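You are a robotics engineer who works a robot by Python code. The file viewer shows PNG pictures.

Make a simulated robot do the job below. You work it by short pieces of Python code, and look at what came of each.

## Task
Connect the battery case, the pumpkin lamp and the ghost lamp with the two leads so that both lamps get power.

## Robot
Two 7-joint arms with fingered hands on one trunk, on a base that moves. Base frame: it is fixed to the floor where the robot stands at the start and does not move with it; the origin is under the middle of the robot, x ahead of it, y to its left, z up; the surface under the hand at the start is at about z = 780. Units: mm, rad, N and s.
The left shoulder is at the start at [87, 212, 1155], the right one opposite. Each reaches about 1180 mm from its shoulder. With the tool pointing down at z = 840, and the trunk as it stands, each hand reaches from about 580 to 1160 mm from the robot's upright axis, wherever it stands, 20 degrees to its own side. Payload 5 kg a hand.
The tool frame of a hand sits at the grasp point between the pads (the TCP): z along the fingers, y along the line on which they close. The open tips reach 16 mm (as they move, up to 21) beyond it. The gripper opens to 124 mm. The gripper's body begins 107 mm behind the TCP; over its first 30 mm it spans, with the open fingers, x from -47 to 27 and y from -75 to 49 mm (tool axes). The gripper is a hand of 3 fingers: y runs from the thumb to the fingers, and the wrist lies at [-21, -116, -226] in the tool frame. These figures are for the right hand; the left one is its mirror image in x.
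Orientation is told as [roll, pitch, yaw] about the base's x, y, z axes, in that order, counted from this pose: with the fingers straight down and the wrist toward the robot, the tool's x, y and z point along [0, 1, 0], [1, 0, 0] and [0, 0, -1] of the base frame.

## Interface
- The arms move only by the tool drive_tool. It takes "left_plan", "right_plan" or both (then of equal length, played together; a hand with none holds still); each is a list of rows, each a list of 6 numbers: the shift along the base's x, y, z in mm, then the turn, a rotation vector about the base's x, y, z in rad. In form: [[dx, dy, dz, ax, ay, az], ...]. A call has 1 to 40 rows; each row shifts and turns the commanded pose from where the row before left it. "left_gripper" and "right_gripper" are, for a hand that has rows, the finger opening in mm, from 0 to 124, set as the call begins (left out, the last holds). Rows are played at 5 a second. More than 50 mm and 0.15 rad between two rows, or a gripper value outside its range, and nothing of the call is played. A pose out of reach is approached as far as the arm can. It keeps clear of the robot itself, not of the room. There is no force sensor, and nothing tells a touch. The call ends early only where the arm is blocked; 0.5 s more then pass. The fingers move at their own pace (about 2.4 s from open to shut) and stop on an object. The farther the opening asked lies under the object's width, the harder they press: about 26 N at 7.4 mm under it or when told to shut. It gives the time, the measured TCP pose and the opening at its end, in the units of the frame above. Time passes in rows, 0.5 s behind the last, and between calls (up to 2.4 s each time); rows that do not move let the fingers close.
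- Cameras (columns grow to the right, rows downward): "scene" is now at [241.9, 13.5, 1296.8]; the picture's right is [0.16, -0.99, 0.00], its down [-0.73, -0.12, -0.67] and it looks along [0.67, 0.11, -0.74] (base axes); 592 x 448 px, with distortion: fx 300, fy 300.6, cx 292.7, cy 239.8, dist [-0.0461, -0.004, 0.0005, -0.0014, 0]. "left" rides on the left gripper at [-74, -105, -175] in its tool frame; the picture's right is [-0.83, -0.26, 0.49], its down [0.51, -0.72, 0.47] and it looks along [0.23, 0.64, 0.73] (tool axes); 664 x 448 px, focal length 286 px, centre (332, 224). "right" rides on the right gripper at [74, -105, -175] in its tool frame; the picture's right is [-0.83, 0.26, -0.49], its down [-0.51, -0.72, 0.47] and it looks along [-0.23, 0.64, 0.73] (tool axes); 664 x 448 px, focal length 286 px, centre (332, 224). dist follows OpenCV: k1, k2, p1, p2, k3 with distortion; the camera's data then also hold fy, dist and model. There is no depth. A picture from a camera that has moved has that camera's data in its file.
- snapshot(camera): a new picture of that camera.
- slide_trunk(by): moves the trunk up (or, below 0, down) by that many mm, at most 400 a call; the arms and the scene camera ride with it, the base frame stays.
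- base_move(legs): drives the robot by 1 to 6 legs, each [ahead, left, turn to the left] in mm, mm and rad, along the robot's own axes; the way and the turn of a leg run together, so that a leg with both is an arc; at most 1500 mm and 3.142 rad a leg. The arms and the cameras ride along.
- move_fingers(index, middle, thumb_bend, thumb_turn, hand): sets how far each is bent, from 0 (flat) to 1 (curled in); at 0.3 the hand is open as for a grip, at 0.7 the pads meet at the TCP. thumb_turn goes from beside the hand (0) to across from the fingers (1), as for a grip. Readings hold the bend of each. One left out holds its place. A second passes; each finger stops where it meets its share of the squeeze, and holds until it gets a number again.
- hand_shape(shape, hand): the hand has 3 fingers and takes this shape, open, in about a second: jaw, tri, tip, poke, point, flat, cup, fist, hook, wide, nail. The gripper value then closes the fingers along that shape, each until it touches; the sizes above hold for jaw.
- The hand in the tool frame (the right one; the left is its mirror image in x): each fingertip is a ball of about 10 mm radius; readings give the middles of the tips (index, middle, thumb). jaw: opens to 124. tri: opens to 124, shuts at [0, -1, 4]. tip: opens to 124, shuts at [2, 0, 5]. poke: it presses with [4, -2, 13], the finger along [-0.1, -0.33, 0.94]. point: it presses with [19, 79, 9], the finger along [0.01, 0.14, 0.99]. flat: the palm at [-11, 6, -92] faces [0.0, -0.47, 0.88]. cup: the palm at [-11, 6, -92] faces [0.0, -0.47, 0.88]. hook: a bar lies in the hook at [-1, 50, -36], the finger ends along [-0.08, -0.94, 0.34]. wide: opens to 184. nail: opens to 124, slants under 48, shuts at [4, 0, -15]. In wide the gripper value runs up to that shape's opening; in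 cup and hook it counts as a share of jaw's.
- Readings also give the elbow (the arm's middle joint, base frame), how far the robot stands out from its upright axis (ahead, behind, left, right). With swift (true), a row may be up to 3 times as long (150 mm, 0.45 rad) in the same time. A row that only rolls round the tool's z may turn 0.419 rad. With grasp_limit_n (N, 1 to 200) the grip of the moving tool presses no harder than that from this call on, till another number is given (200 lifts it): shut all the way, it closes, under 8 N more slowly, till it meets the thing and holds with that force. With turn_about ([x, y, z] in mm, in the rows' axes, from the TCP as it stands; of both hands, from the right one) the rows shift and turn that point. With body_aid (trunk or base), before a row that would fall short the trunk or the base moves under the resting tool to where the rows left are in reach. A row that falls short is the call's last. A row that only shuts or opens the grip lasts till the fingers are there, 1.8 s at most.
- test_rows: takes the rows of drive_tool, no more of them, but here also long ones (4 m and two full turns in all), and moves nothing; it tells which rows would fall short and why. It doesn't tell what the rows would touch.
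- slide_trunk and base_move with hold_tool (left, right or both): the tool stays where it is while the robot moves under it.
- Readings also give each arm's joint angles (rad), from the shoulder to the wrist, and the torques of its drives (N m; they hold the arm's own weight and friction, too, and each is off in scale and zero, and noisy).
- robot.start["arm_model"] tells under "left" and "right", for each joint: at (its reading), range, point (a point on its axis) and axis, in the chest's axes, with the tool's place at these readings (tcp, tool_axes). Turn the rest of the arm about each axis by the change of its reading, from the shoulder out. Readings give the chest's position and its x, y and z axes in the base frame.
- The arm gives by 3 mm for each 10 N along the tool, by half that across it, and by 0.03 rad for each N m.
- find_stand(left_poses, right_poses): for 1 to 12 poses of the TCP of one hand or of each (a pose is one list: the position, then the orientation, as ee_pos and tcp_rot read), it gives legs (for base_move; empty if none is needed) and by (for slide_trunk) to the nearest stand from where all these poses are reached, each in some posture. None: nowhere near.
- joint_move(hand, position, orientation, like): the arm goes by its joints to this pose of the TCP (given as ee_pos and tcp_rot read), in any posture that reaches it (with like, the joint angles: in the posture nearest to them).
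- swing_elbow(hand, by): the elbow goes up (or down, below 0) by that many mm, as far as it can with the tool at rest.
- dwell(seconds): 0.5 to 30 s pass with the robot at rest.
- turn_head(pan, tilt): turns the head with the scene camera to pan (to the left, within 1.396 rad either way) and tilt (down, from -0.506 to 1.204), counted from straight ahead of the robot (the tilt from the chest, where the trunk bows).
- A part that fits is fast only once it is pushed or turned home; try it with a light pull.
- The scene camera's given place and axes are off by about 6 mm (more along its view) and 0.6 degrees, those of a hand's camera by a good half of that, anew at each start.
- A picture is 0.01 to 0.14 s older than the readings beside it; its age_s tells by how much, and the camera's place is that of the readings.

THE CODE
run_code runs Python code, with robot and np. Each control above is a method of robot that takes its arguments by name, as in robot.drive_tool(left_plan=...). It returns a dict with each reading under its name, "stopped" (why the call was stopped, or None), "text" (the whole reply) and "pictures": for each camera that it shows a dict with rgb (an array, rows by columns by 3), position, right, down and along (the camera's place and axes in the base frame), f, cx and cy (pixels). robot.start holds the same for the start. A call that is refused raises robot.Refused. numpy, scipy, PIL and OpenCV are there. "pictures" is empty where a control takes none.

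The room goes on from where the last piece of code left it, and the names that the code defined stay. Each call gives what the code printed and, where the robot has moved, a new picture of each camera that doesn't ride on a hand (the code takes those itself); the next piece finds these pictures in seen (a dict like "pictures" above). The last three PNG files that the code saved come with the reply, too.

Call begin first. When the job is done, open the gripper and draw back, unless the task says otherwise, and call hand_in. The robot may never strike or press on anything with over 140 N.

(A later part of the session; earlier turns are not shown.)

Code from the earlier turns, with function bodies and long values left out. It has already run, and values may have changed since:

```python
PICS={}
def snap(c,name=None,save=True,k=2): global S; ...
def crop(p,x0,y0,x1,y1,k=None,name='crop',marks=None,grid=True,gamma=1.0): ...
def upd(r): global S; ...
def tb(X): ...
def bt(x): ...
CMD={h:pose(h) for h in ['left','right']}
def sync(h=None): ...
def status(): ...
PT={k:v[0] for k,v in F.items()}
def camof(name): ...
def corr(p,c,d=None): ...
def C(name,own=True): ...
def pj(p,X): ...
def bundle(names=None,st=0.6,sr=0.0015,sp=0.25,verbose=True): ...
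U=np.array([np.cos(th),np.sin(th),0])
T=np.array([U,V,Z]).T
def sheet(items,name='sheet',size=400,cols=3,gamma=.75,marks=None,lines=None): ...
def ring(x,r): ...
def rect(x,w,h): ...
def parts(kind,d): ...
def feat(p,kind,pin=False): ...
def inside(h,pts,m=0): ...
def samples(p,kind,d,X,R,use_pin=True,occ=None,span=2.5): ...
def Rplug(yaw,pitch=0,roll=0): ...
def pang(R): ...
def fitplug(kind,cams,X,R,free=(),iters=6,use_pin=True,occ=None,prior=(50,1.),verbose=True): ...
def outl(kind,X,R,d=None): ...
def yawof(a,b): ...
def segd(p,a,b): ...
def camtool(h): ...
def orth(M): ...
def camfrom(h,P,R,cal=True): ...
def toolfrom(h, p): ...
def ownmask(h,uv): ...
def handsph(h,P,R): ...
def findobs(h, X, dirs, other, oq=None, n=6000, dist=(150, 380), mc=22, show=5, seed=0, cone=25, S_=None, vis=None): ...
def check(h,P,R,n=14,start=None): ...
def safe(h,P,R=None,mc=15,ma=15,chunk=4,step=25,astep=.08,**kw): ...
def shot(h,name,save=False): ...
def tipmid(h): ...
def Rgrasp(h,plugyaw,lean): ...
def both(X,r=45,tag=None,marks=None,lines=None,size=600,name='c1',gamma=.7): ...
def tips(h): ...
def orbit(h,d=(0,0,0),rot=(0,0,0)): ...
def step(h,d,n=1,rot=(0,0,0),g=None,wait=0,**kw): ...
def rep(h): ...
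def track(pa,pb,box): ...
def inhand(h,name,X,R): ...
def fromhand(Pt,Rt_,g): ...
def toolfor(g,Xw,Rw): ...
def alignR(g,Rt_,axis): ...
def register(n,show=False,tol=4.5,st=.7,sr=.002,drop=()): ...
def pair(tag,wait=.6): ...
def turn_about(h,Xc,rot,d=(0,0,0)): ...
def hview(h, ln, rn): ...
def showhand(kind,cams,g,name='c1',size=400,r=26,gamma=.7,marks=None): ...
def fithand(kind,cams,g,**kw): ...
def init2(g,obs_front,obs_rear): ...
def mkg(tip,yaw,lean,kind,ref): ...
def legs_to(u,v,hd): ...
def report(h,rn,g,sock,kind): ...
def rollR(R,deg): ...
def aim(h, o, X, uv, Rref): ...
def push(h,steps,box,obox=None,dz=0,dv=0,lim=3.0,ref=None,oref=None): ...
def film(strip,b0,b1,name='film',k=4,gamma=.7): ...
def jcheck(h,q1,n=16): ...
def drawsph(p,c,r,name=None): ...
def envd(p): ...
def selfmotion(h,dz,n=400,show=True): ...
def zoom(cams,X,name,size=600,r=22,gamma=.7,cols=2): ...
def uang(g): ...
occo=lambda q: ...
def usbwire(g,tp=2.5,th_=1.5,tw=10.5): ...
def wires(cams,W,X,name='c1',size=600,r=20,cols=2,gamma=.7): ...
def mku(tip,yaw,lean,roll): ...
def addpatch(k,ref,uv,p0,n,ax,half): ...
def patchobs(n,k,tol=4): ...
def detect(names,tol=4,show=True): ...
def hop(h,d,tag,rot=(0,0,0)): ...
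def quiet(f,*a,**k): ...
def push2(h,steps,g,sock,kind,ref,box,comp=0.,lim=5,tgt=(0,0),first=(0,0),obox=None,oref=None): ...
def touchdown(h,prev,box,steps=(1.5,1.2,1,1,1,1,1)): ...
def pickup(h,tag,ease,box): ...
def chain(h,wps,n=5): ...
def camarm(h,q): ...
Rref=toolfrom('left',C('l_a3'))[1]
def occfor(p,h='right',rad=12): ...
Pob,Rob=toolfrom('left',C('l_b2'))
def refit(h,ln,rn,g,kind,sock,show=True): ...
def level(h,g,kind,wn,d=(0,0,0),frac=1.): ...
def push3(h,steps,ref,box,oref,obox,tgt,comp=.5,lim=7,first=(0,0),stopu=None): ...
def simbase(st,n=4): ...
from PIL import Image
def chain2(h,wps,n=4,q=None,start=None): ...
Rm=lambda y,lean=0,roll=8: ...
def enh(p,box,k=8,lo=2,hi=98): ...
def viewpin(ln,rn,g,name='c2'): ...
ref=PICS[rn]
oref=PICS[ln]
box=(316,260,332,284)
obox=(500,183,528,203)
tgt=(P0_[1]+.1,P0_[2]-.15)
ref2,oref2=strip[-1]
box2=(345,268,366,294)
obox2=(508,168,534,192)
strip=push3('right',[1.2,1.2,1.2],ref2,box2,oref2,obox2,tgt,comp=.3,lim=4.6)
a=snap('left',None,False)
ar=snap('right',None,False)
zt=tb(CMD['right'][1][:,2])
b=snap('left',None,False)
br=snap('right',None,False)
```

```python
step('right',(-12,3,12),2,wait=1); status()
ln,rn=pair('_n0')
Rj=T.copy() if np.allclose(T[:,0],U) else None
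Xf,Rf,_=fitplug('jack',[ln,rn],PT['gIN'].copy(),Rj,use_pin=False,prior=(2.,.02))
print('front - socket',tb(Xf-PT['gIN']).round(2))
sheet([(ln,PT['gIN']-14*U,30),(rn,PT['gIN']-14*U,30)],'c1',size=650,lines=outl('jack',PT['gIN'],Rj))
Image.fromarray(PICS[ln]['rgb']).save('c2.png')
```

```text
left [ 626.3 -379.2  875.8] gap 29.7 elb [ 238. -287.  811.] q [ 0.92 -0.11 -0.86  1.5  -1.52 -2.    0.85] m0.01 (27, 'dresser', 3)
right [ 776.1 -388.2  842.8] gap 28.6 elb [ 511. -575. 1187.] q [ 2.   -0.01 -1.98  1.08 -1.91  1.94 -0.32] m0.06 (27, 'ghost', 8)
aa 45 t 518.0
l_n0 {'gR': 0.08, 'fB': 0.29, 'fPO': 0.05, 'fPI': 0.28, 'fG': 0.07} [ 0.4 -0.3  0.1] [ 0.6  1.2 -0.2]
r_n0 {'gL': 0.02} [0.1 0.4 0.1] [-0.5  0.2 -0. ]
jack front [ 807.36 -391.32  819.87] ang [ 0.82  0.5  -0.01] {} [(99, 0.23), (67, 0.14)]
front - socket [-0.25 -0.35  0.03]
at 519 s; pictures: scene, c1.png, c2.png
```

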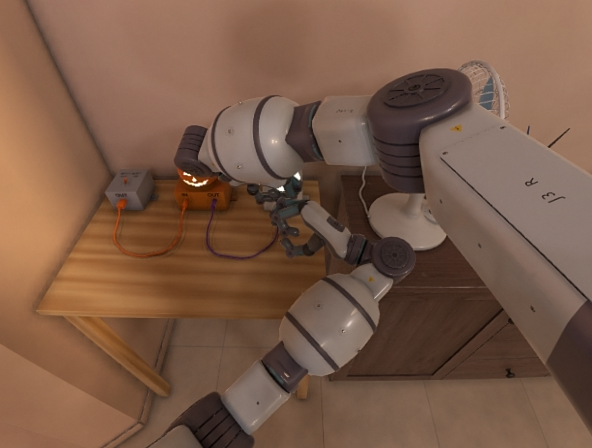

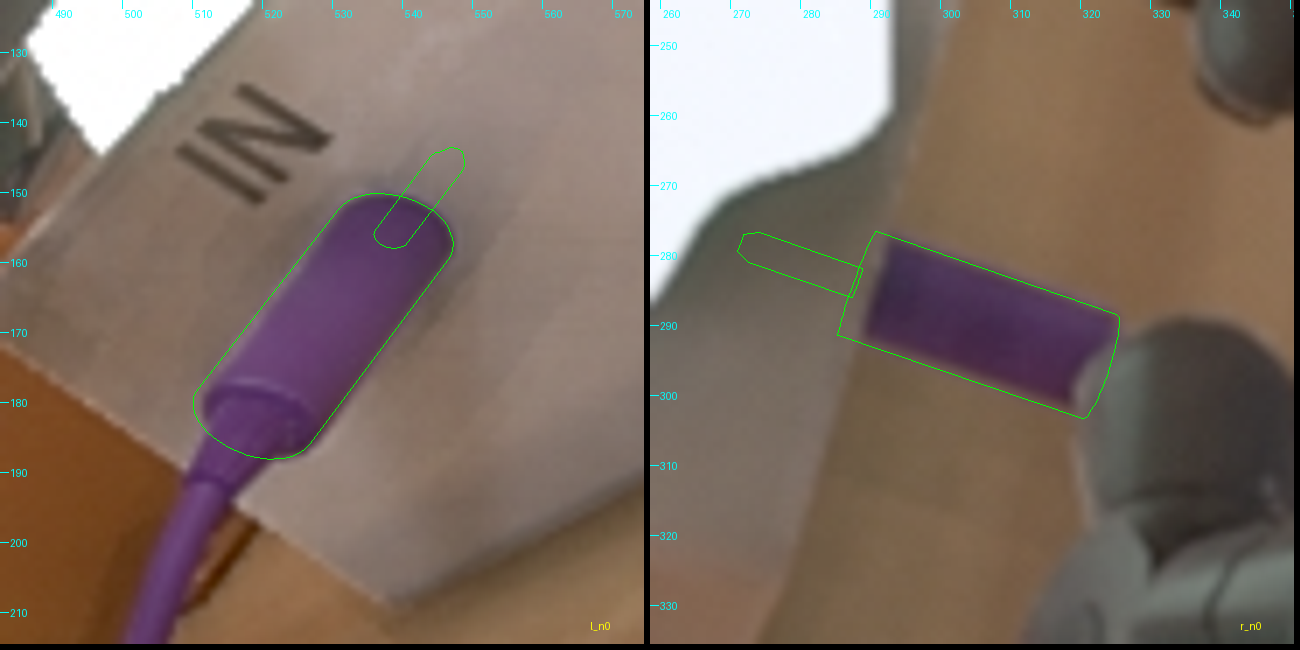

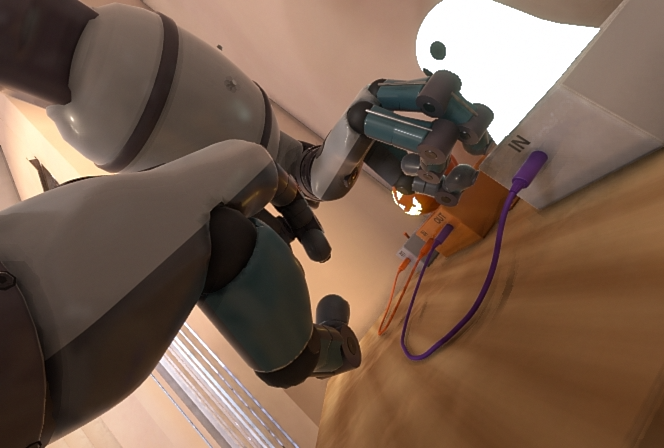

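```python
sync('left')
P1,R1=aim('left',bt((576,-545,866)),PT['gIN'],(545,150),Rob)
P2,R2=aim('left',bt((465,-480,875)),PT['gIN'],(545,150),Rob)
P3,R3=aim('left',bt((365,-325,890)),bt((585,-342,925)),(565,110),Rref)
for P_,R_ in [(P1,R1),(P2,R2),(P3,R3)]:
    safe('left',P_,R_,chunk=2,mc=20,ma=20,step=20,astep=.06)
status()
wps=[(bt((720,-385,880)),rollR(CMD['right'][1],12)),(bt((650,-370,920)),Rm(335))]
q=chain2('right',wps,n=3)
```

```text
left ok [ 631.  -334.5  880.5] (41, 'dresser', 3) aa 32 m0.21 elb [ 201. -223.  788.]
left ok [ 583.8 -297.4  885.4] (66, 'table', 3) aa 45 m0.42 elb [ 126. -103.  779.]
left ok [ 521.5 -173.8  900.4] (89, 'table', 7) aa 151 m0.17 elb [  8.  85. 859.]
left [ 521.5 -173.8  900.4] gap 29.7 elb [  8.  85. 859.] q [ 0.44  0.74 -0.74  2.34 -1.2  -1.35  1.46] m0.17 (89, 'table', 7)
right [ 775.8 -388.   843. ] gap 28.6 elb [ 510. -577. 1186.] q [ 2.   -0.01 -1.98  1.08 -1.91  1.94 -0.32] m0.06 (27, 'ghost', 8)
aa 151 t 525.9
 0.33 True [ 2.02  0.05 -1.93  1.2  -1.88  1.94 -0.25] m0.07 (50, 'ghost', 8) aa 147 [ 514. -608. 1201.] cam 108
 0.67 True [ 2.03  0.11 -1.89  1.32 -1.86  1.93 -0.19] m0.08 (71, 'ghostb', 5) aa 145 [ 516. -635. 1210.] cam 108
 1.00 True [ 2.05  0.16 -1.85  1.42 -1.83  1.91 -0.14] m0.10 (92, 'ghostb', 5) aa 146 [ 516. -661. 1217.] cam 108
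 0.33 True [ 2.03  0.19 -1.78  1.44 -1.73  1.95 -0.05] m0.06 (110, 'ghostb', 7) aa 164 [ 515. -672. 1213.] cam 108
 0.67 True [ 2.02  0.22 -1.71  1.46 -1.63  1.97  0.06] m0.04 (118, 'fan', 14) aa 174 [ 514. -684. 1209.] cam 108
 1.00 True [ 2.    0.25 -1.65  1.49 -1.53  1.98  0.17] m0.03 (110, 'fan', 14) aa 173 [ 512. -699. 1203.] cam 108
at 526 s; pictures: scene
```

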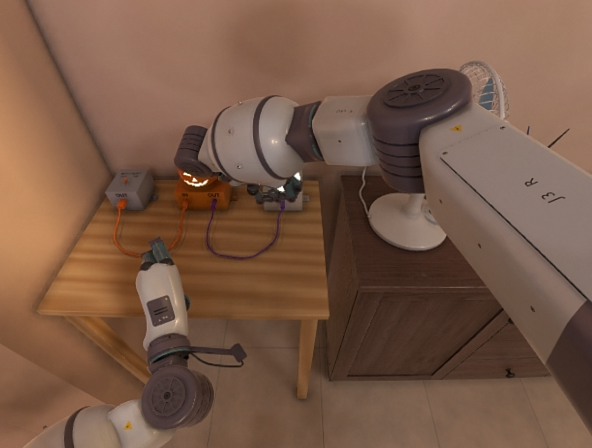

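```python
sync('right')
wps=[(bt((720,-385,875)),rollR(CMD['right'][1],20)),(bt((600,-400,915)),Rm(355,8,18))]
q=chain2('right',wps,n=4)
```

```text
0.25 True [ 2.01  0.05 -1.93  1.19 -1.88  1.92 -0.26] m0.09 (45, 'ghost', 8) aa 152 [ 514. -609. 1199.] cam 108
 0.50 True [ 2.02  0.12 -1.89  1.3  -1.86  1.89 -0.21] m0.12 (60, 'ghostb', 0) aa 153 [ 515. -639. 1205.] cam 108
 0.75 True [ 2.03  0.18 -1.85  1.39 -1.84  1.85 -0.17] m0.15 (75, 'ghostb', 0) aa 158 [ 515. -668. 1209.] cam 108
 1.00 True [ 2.03  0.24 -1.81  1.48 -1.83  1.81 -0.13] m0.19 (90, 'ghostb', 0) aa 166 [ 513. -696. 1212.] cam 108
 0.25 True [ 2.03  0.29 -1.78  1.59 -1.81  1.81 -0.07] m0.20 (108, 'fanm', 17) aa 159 [ 509. -722. 1215.] cam 108
 0.50 True [ 2.04  0.35 -1.75  1.7  -1.78  1.81 -0.01] m0.20 (106, 'fan', 14) aa 156 [ 504. -746. 1216.] cam 108
 0.75 True [ 2.04  0.39 -1.73  1.8  -1.76  1.8   0.04] m0.21 (106, 'fan', 14) aa 155 [ 499. -768. 1217.] cam 108
 1.00 True [ 2.03  0.44 -1.7   1.9  -1.74  1.78  0.1 ] m0.22 (108, 'fan', 14) aa 157 [ 493. -789. 1218.] cam 108
at 526 s; pictures: none, as the robot has not moved
```

```python
for P_,R_ in wps:
    safe('right',P_,R_,chunk=2,mc=22,ma=30)
step('right',(0,0,0),1,g=70,wait=6); step('left',(0,0,0),1,g=70,wait=6)
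upd(robot.dwell(seconds=4))
status()
p=shot('left','l_fin'); register('l_fin')
Image.fromarray(p['rgb']).resize((1328,896),Image.LANCZOS).save('c1.png')
p=shot('right','r_fin')
Image.fromarray(p['rgb']).resize((1328,896),Image.LANCZOS).save('c2.png')
s=snap('scene',None,False)
crop(s,80,120,360,330,k=4,name='c3',gamma=.85)
```

```text
right ok [ 720.3 -383.   875.1] (91, 'ghostb', 0) aa 165 m0.25 elb [ 516. -691. 1233.]
right ok [ 598.8 -399.6  916.6] (122, 'fan', 14) aa 157 m0.29 elb [ 492. -784. 1248.]
left [ 521.4 -174.1  900. ] gap 71.0 elb [  9.  85. 858.] q [ 0.44  0.74 -0.74  2.34 -1.21 -1.35  1.47] m0.18 (86, 'table', 7)
right [ 599.2 -399.5  916.4] gap 70.6 elb [ 494. -784. 1248.] q [ 2.1   0.43 -1.78  1.9  -1.69  1.72  0.1 ] m0.29 (122, 'fan', 14)
aa 158 t 539.7
l_fin {'gR': 0.11, 'gM': 0.18, 'fB': 0.11, 'fPO': 0.04, 'fPI': 0.05} [ 0.1 -0.1  0.6] [ 0.5 -0.  -0.6]
at 540 s; pictures: scene, c1.png, c2.png, c3.png
```

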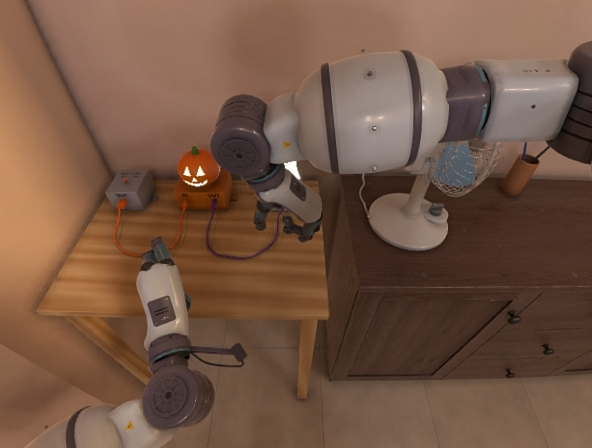

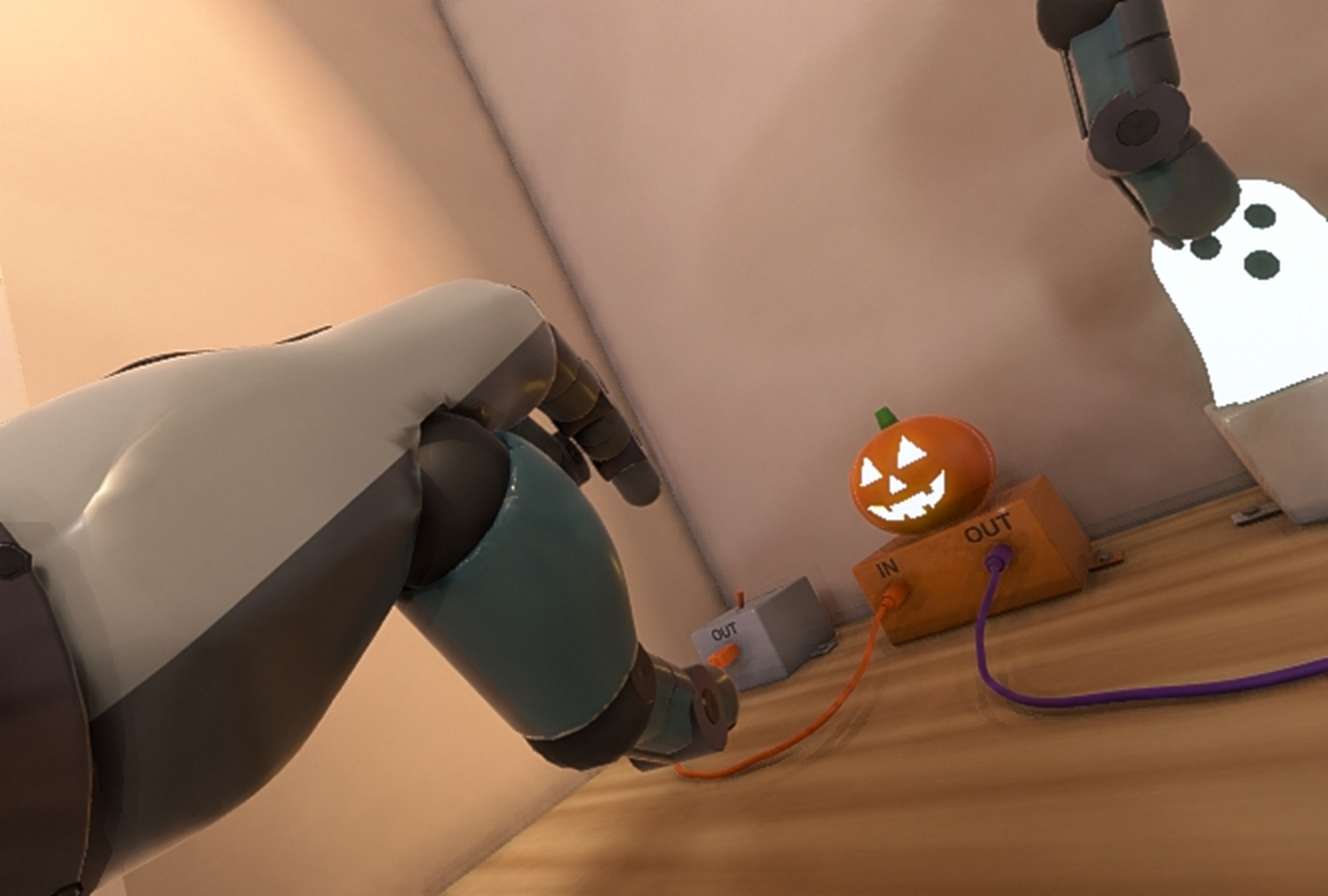

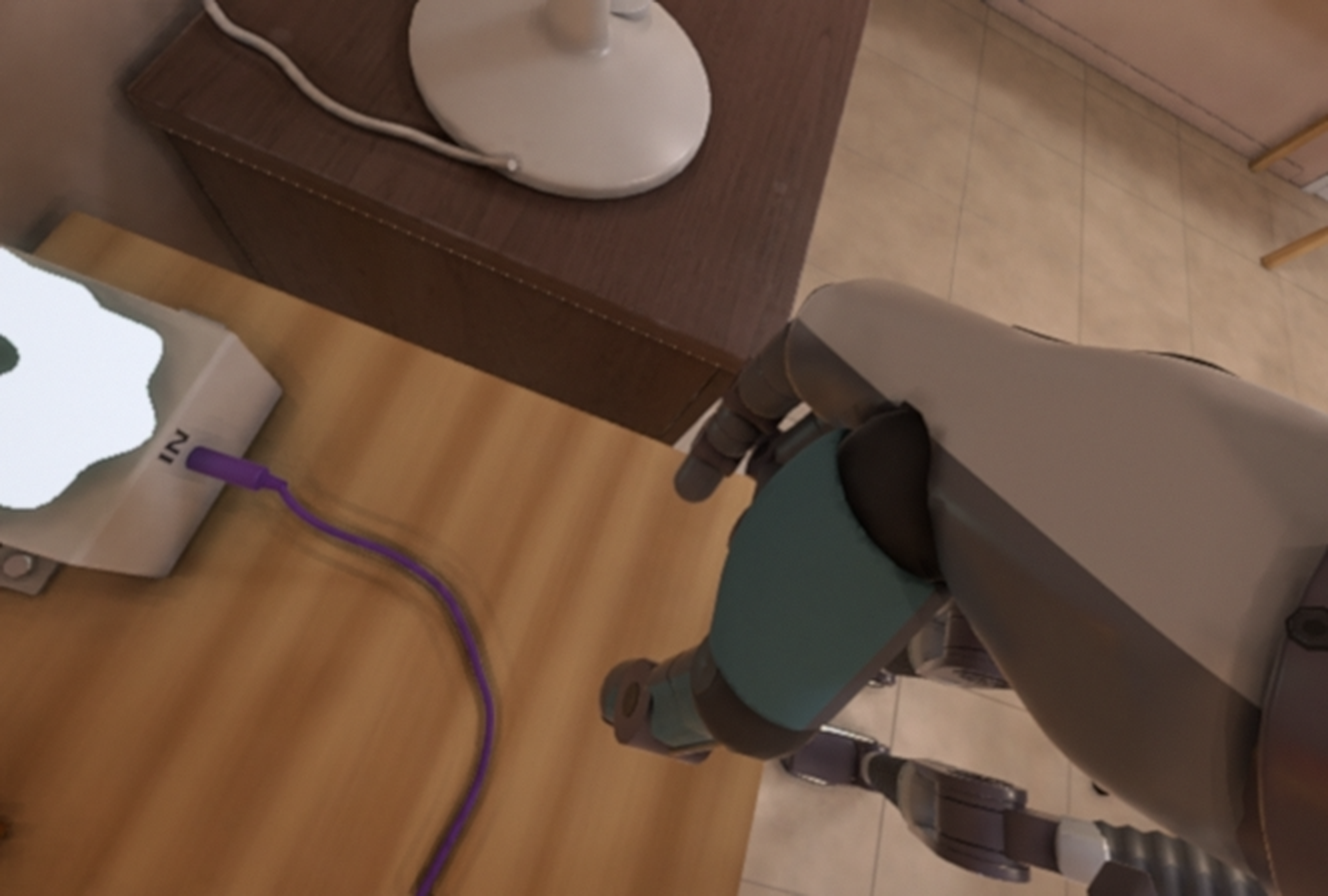

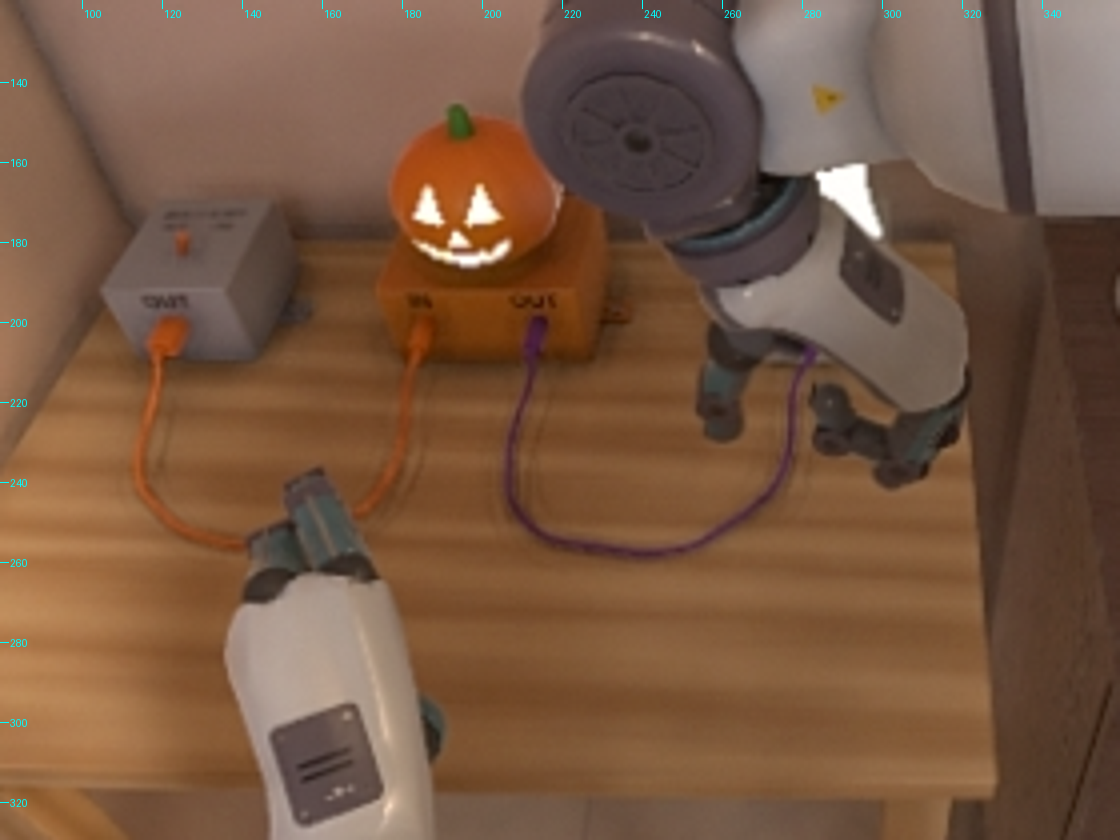

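Request:
hand_in()

```text
Handed in.
```

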